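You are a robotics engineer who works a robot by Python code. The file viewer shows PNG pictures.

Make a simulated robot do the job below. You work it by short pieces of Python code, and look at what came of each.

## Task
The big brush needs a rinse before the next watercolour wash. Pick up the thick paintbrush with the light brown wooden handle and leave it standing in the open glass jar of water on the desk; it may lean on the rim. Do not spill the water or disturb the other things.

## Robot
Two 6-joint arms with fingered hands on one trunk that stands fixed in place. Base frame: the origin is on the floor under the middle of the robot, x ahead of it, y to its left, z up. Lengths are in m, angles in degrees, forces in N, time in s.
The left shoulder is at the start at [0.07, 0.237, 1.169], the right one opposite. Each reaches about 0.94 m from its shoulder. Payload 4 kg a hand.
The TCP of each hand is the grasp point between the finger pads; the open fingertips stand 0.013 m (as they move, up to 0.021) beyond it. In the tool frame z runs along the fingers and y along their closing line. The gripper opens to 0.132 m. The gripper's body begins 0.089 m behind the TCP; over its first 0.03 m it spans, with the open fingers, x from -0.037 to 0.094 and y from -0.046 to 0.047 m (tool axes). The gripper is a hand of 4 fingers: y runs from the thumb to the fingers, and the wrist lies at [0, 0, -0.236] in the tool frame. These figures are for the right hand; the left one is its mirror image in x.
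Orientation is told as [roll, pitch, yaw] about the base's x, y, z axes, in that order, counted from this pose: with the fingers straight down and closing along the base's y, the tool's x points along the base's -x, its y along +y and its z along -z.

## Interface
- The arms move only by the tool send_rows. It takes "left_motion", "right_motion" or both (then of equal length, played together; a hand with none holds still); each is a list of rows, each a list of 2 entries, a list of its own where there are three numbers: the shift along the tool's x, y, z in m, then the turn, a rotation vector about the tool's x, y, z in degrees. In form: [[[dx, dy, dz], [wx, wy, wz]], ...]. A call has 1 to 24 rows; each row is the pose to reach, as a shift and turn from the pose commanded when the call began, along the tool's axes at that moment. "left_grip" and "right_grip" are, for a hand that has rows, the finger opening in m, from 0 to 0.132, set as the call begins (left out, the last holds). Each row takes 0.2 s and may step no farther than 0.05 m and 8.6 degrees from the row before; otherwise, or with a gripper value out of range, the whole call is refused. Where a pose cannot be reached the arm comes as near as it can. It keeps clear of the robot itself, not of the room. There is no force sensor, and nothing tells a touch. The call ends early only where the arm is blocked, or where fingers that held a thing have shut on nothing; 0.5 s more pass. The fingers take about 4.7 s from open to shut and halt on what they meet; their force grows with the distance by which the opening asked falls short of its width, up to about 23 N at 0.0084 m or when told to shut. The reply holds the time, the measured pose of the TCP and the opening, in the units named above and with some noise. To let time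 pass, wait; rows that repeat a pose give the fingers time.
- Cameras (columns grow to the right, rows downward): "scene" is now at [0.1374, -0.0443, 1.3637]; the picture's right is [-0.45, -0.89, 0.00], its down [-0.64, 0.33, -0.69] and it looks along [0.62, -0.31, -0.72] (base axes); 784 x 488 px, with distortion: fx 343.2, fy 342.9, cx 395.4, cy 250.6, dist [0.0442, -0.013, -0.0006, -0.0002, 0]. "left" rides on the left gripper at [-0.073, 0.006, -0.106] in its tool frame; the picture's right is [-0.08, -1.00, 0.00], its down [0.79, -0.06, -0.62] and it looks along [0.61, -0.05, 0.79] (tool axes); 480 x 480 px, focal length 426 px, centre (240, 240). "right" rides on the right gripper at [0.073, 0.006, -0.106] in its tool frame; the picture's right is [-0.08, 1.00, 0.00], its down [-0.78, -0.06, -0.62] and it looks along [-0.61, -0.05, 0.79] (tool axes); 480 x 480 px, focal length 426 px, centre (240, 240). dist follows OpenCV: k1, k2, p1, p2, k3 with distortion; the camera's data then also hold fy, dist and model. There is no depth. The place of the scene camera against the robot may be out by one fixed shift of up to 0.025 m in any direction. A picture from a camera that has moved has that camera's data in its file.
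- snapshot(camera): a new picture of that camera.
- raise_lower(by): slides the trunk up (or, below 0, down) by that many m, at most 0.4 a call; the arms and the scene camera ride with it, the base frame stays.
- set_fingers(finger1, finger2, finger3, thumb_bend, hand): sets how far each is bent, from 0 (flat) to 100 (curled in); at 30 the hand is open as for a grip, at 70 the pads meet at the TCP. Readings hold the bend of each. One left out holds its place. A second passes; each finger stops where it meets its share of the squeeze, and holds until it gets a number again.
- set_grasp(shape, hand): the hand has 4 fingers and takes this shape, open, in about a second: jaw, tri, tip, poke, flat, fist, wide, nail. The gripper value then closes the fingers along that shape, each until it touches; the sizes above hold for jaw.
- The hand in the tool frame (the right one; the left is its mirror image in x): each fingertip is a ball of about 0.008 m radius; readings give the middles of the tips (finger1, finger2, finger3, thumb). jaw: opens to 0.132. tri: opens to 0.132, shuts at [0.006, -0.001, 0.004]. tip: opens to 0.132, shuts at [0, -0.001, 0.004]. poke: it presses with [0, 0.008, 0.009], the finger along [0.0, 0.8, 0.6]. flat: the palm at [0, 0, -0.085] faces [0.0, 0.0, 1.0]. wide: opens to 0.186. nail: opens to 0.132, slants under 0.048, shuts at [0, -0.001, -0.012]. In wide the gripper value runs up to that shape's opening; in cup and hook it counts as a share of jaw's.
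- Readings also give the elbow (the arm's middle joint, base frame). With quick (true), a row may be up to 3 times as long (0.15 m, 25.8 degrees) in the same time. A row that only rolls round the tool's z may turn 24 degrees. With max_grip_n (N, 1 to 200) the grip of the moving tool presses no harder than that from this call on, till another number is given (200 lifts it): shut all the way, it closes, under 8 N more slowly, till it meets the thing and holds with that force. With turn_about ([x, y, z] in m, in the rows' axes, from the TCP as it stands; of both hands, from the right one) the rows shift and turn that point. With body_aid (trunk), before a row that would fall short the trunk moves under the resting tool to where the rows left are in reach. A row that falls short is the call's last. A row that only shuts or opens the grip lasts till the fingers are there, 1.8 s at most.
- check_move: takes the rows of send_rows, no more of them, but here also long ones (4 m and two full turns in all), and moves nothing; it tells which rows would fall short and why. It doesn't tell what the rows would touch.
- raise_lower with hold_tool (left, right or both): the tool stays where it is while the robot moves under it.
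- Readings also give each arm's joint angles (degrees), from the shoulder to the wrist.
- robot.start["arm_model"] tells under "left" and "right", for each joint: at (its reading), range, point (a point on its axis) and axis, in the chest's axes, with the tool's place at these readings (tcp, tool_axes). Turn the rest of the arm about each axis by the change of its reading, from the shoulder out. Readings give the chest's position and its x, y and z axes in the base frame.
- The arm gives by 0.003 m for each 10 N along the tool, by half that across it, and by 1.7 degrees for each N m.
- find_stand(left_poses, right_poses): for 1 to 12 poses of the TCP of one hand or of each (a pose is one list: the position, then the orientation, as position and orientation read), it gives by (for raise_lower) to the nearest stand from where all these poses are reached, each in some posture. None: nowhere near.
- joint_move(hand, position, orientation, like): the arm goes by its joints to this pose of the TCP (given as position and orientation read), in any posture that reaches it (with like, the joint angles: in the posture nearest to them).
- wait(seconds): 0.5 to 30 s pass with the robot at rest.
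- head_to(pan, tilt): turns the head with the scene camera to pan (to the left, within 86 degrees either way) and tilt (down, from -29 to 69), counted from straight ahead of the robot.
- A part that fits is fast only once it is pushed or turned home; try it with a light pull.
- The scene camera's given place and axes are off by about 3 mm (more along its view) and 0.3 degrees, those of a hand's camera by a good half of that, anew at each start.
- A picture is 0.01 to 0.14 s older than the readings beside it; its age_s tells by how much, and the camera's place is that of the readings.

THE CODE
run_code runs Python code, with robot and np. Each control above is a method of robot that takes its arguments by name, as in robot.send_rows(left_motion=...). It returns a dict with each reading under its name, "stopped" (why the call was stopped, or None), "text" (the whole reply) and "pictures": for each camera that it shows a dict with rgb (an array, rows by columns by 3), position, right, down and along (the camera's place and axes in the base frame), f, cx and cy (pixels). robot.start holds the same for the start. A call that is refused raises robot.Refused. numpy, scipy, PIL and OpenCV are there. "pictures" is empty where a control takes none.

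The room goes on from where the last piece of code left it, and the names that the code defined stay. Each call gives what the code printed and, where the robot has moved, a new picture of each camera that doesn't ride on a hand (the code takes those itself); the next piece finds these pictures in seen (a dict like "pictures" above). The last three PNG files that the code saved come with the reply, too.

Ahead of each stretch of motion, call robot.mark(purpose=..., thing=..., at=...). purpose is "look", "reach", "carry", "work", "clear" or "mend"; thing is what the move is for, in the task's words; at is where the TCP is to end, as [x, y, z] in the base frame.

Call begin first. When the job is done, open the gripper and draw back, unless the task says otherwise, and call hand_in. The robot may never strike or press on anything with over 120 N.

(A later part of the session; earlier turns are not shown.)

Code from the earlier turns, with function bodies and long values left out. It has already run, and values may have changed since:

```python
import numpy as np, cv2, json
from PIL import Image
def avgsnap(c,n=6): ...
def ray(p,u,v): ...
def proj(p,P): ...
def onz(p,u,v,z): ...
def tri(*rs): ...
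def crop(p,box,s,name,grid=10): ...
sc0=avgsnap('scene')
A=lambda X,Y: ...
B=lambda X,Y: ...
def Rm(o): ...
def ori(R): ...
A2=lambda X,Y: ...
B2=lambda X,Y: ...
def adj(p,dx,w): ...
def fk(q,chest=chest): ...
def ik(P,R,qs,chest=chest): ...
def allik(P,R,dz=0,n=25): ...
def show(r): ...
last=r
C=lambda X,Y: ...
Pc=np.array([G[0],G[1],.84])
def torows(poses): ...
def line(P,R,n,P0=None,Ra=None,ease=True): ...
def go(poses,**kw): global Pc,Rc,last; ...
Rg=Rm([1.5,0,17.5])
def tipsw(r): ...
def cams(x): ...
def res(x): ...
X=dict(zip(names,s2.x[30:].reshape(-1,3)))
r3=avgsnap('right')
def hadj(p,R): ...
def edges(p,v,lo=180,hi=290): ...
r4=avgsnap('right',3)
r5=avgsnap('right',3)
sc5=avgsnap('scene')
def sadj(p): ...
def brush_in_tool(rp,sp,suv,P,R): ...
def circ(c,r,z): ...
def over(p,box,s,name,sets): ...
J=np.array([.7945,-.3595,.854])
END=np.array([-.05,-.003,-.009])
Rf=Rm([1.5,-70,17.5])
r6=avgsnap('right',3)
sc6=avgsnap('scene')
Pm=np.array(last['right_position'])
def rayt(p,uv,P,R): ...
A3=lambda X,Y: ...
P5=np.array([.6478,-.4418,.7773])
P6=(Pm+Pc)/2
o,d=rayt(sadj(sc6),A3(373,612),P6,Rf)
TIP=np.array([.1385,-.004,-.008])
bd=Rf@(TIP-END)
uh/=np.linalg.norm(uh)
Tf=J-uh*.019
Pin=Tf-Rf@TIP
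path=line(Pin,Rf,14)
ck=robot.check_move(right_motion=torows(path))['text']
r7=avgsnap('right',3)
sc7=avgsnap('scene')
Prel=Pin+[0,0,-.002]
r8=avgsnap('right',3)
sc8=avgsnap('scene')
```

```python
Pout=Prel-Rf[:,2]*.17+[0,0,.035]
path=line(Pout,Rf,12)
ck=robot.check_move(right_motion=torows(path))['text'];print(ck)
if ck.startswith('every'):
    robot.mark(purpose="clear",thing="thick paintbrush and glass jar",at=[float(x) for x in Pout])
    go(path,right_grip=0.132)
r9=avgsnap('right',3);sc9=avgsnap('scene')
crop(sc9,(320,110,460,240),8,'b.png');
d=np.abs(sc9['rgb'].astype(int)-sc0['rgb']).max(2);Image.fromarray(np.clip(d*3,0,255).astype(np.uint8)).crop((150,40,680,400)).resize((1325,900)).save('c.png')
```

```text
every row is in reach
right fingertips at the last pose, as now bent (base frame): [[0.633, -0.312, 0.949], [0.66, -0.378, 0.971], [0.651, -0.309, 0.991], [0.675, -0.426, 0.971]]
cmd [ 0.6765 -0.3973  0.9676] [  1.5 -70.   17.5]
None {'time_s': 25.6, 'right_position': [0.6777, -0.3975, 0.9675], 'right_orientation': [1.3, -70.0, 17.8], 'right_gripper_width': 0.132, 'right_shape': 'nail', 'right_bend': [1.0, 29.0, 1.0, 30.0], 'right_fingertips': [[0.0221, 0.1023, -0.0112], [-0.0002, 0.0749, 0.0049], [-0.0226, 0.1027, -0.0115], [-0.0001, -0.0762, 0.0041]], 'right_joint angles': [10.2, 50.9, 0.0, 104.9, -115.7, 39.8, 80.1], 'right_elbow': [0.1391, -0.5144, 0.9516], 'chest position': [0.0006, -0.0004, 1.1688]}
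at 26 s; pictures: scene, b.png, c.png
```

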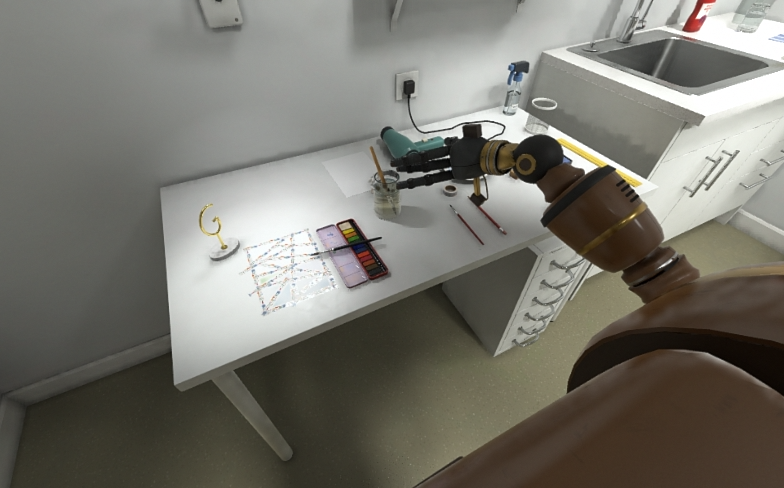

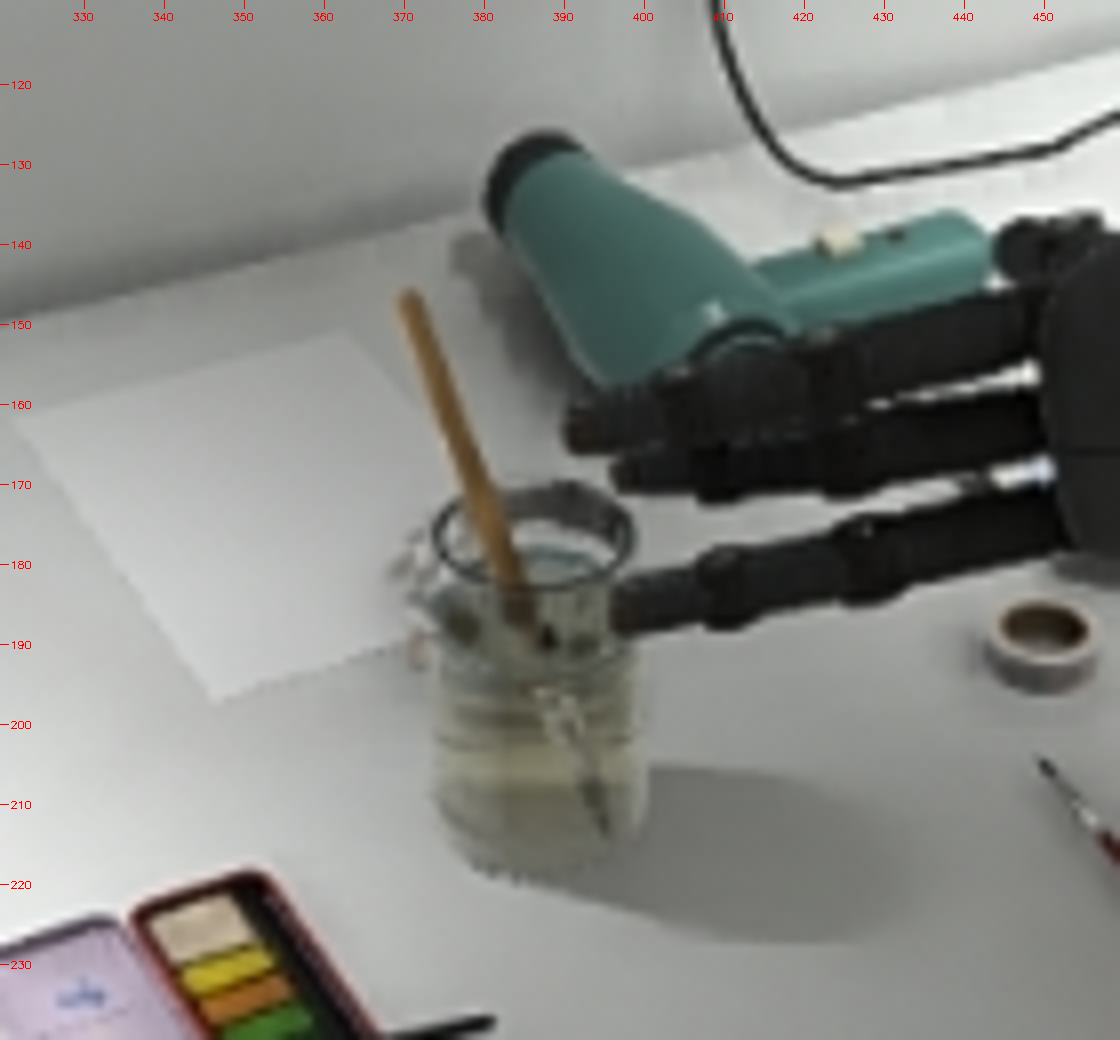

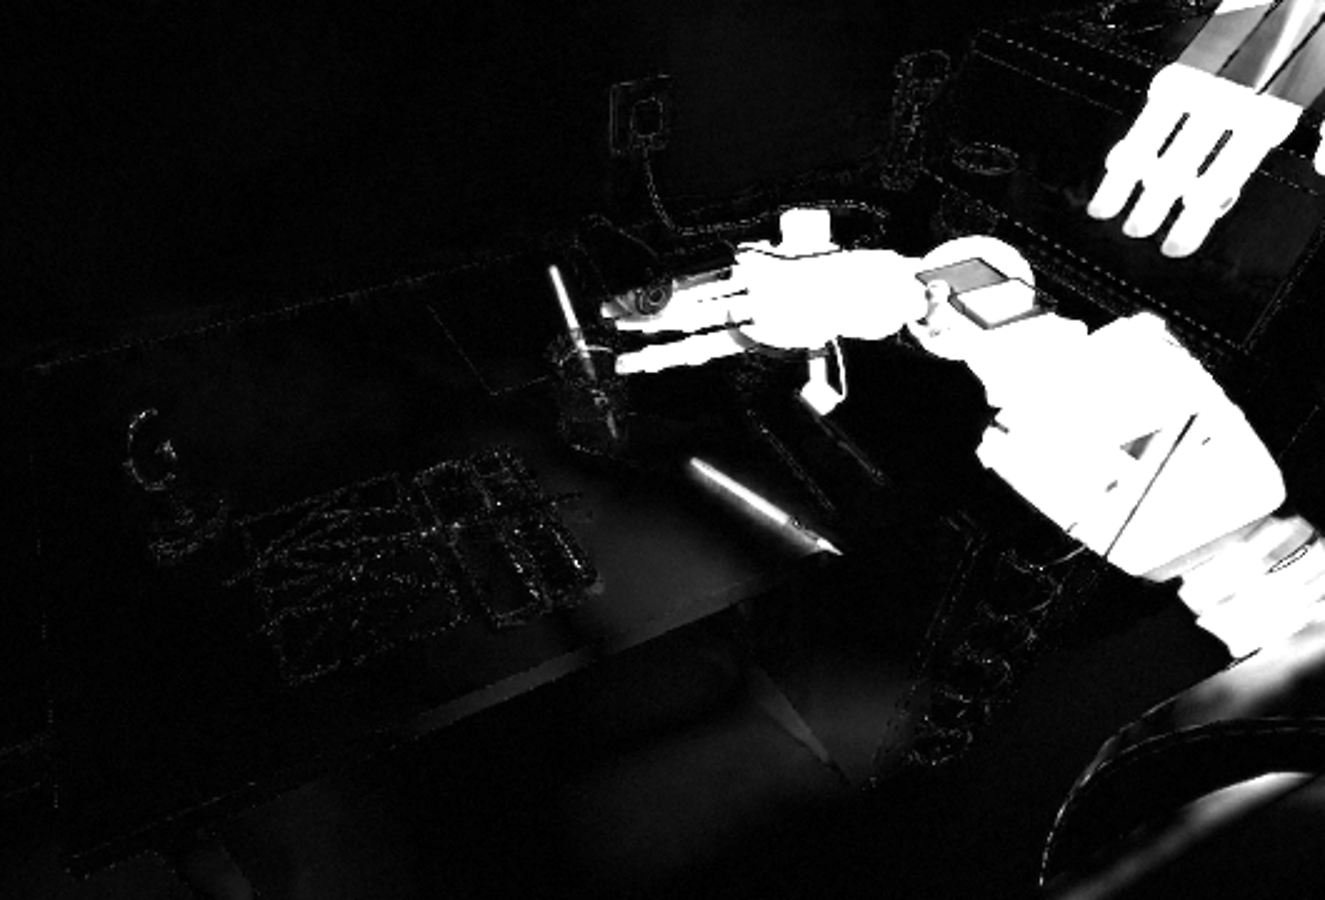

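Request:
hand_in()

```text
Handed in.
```

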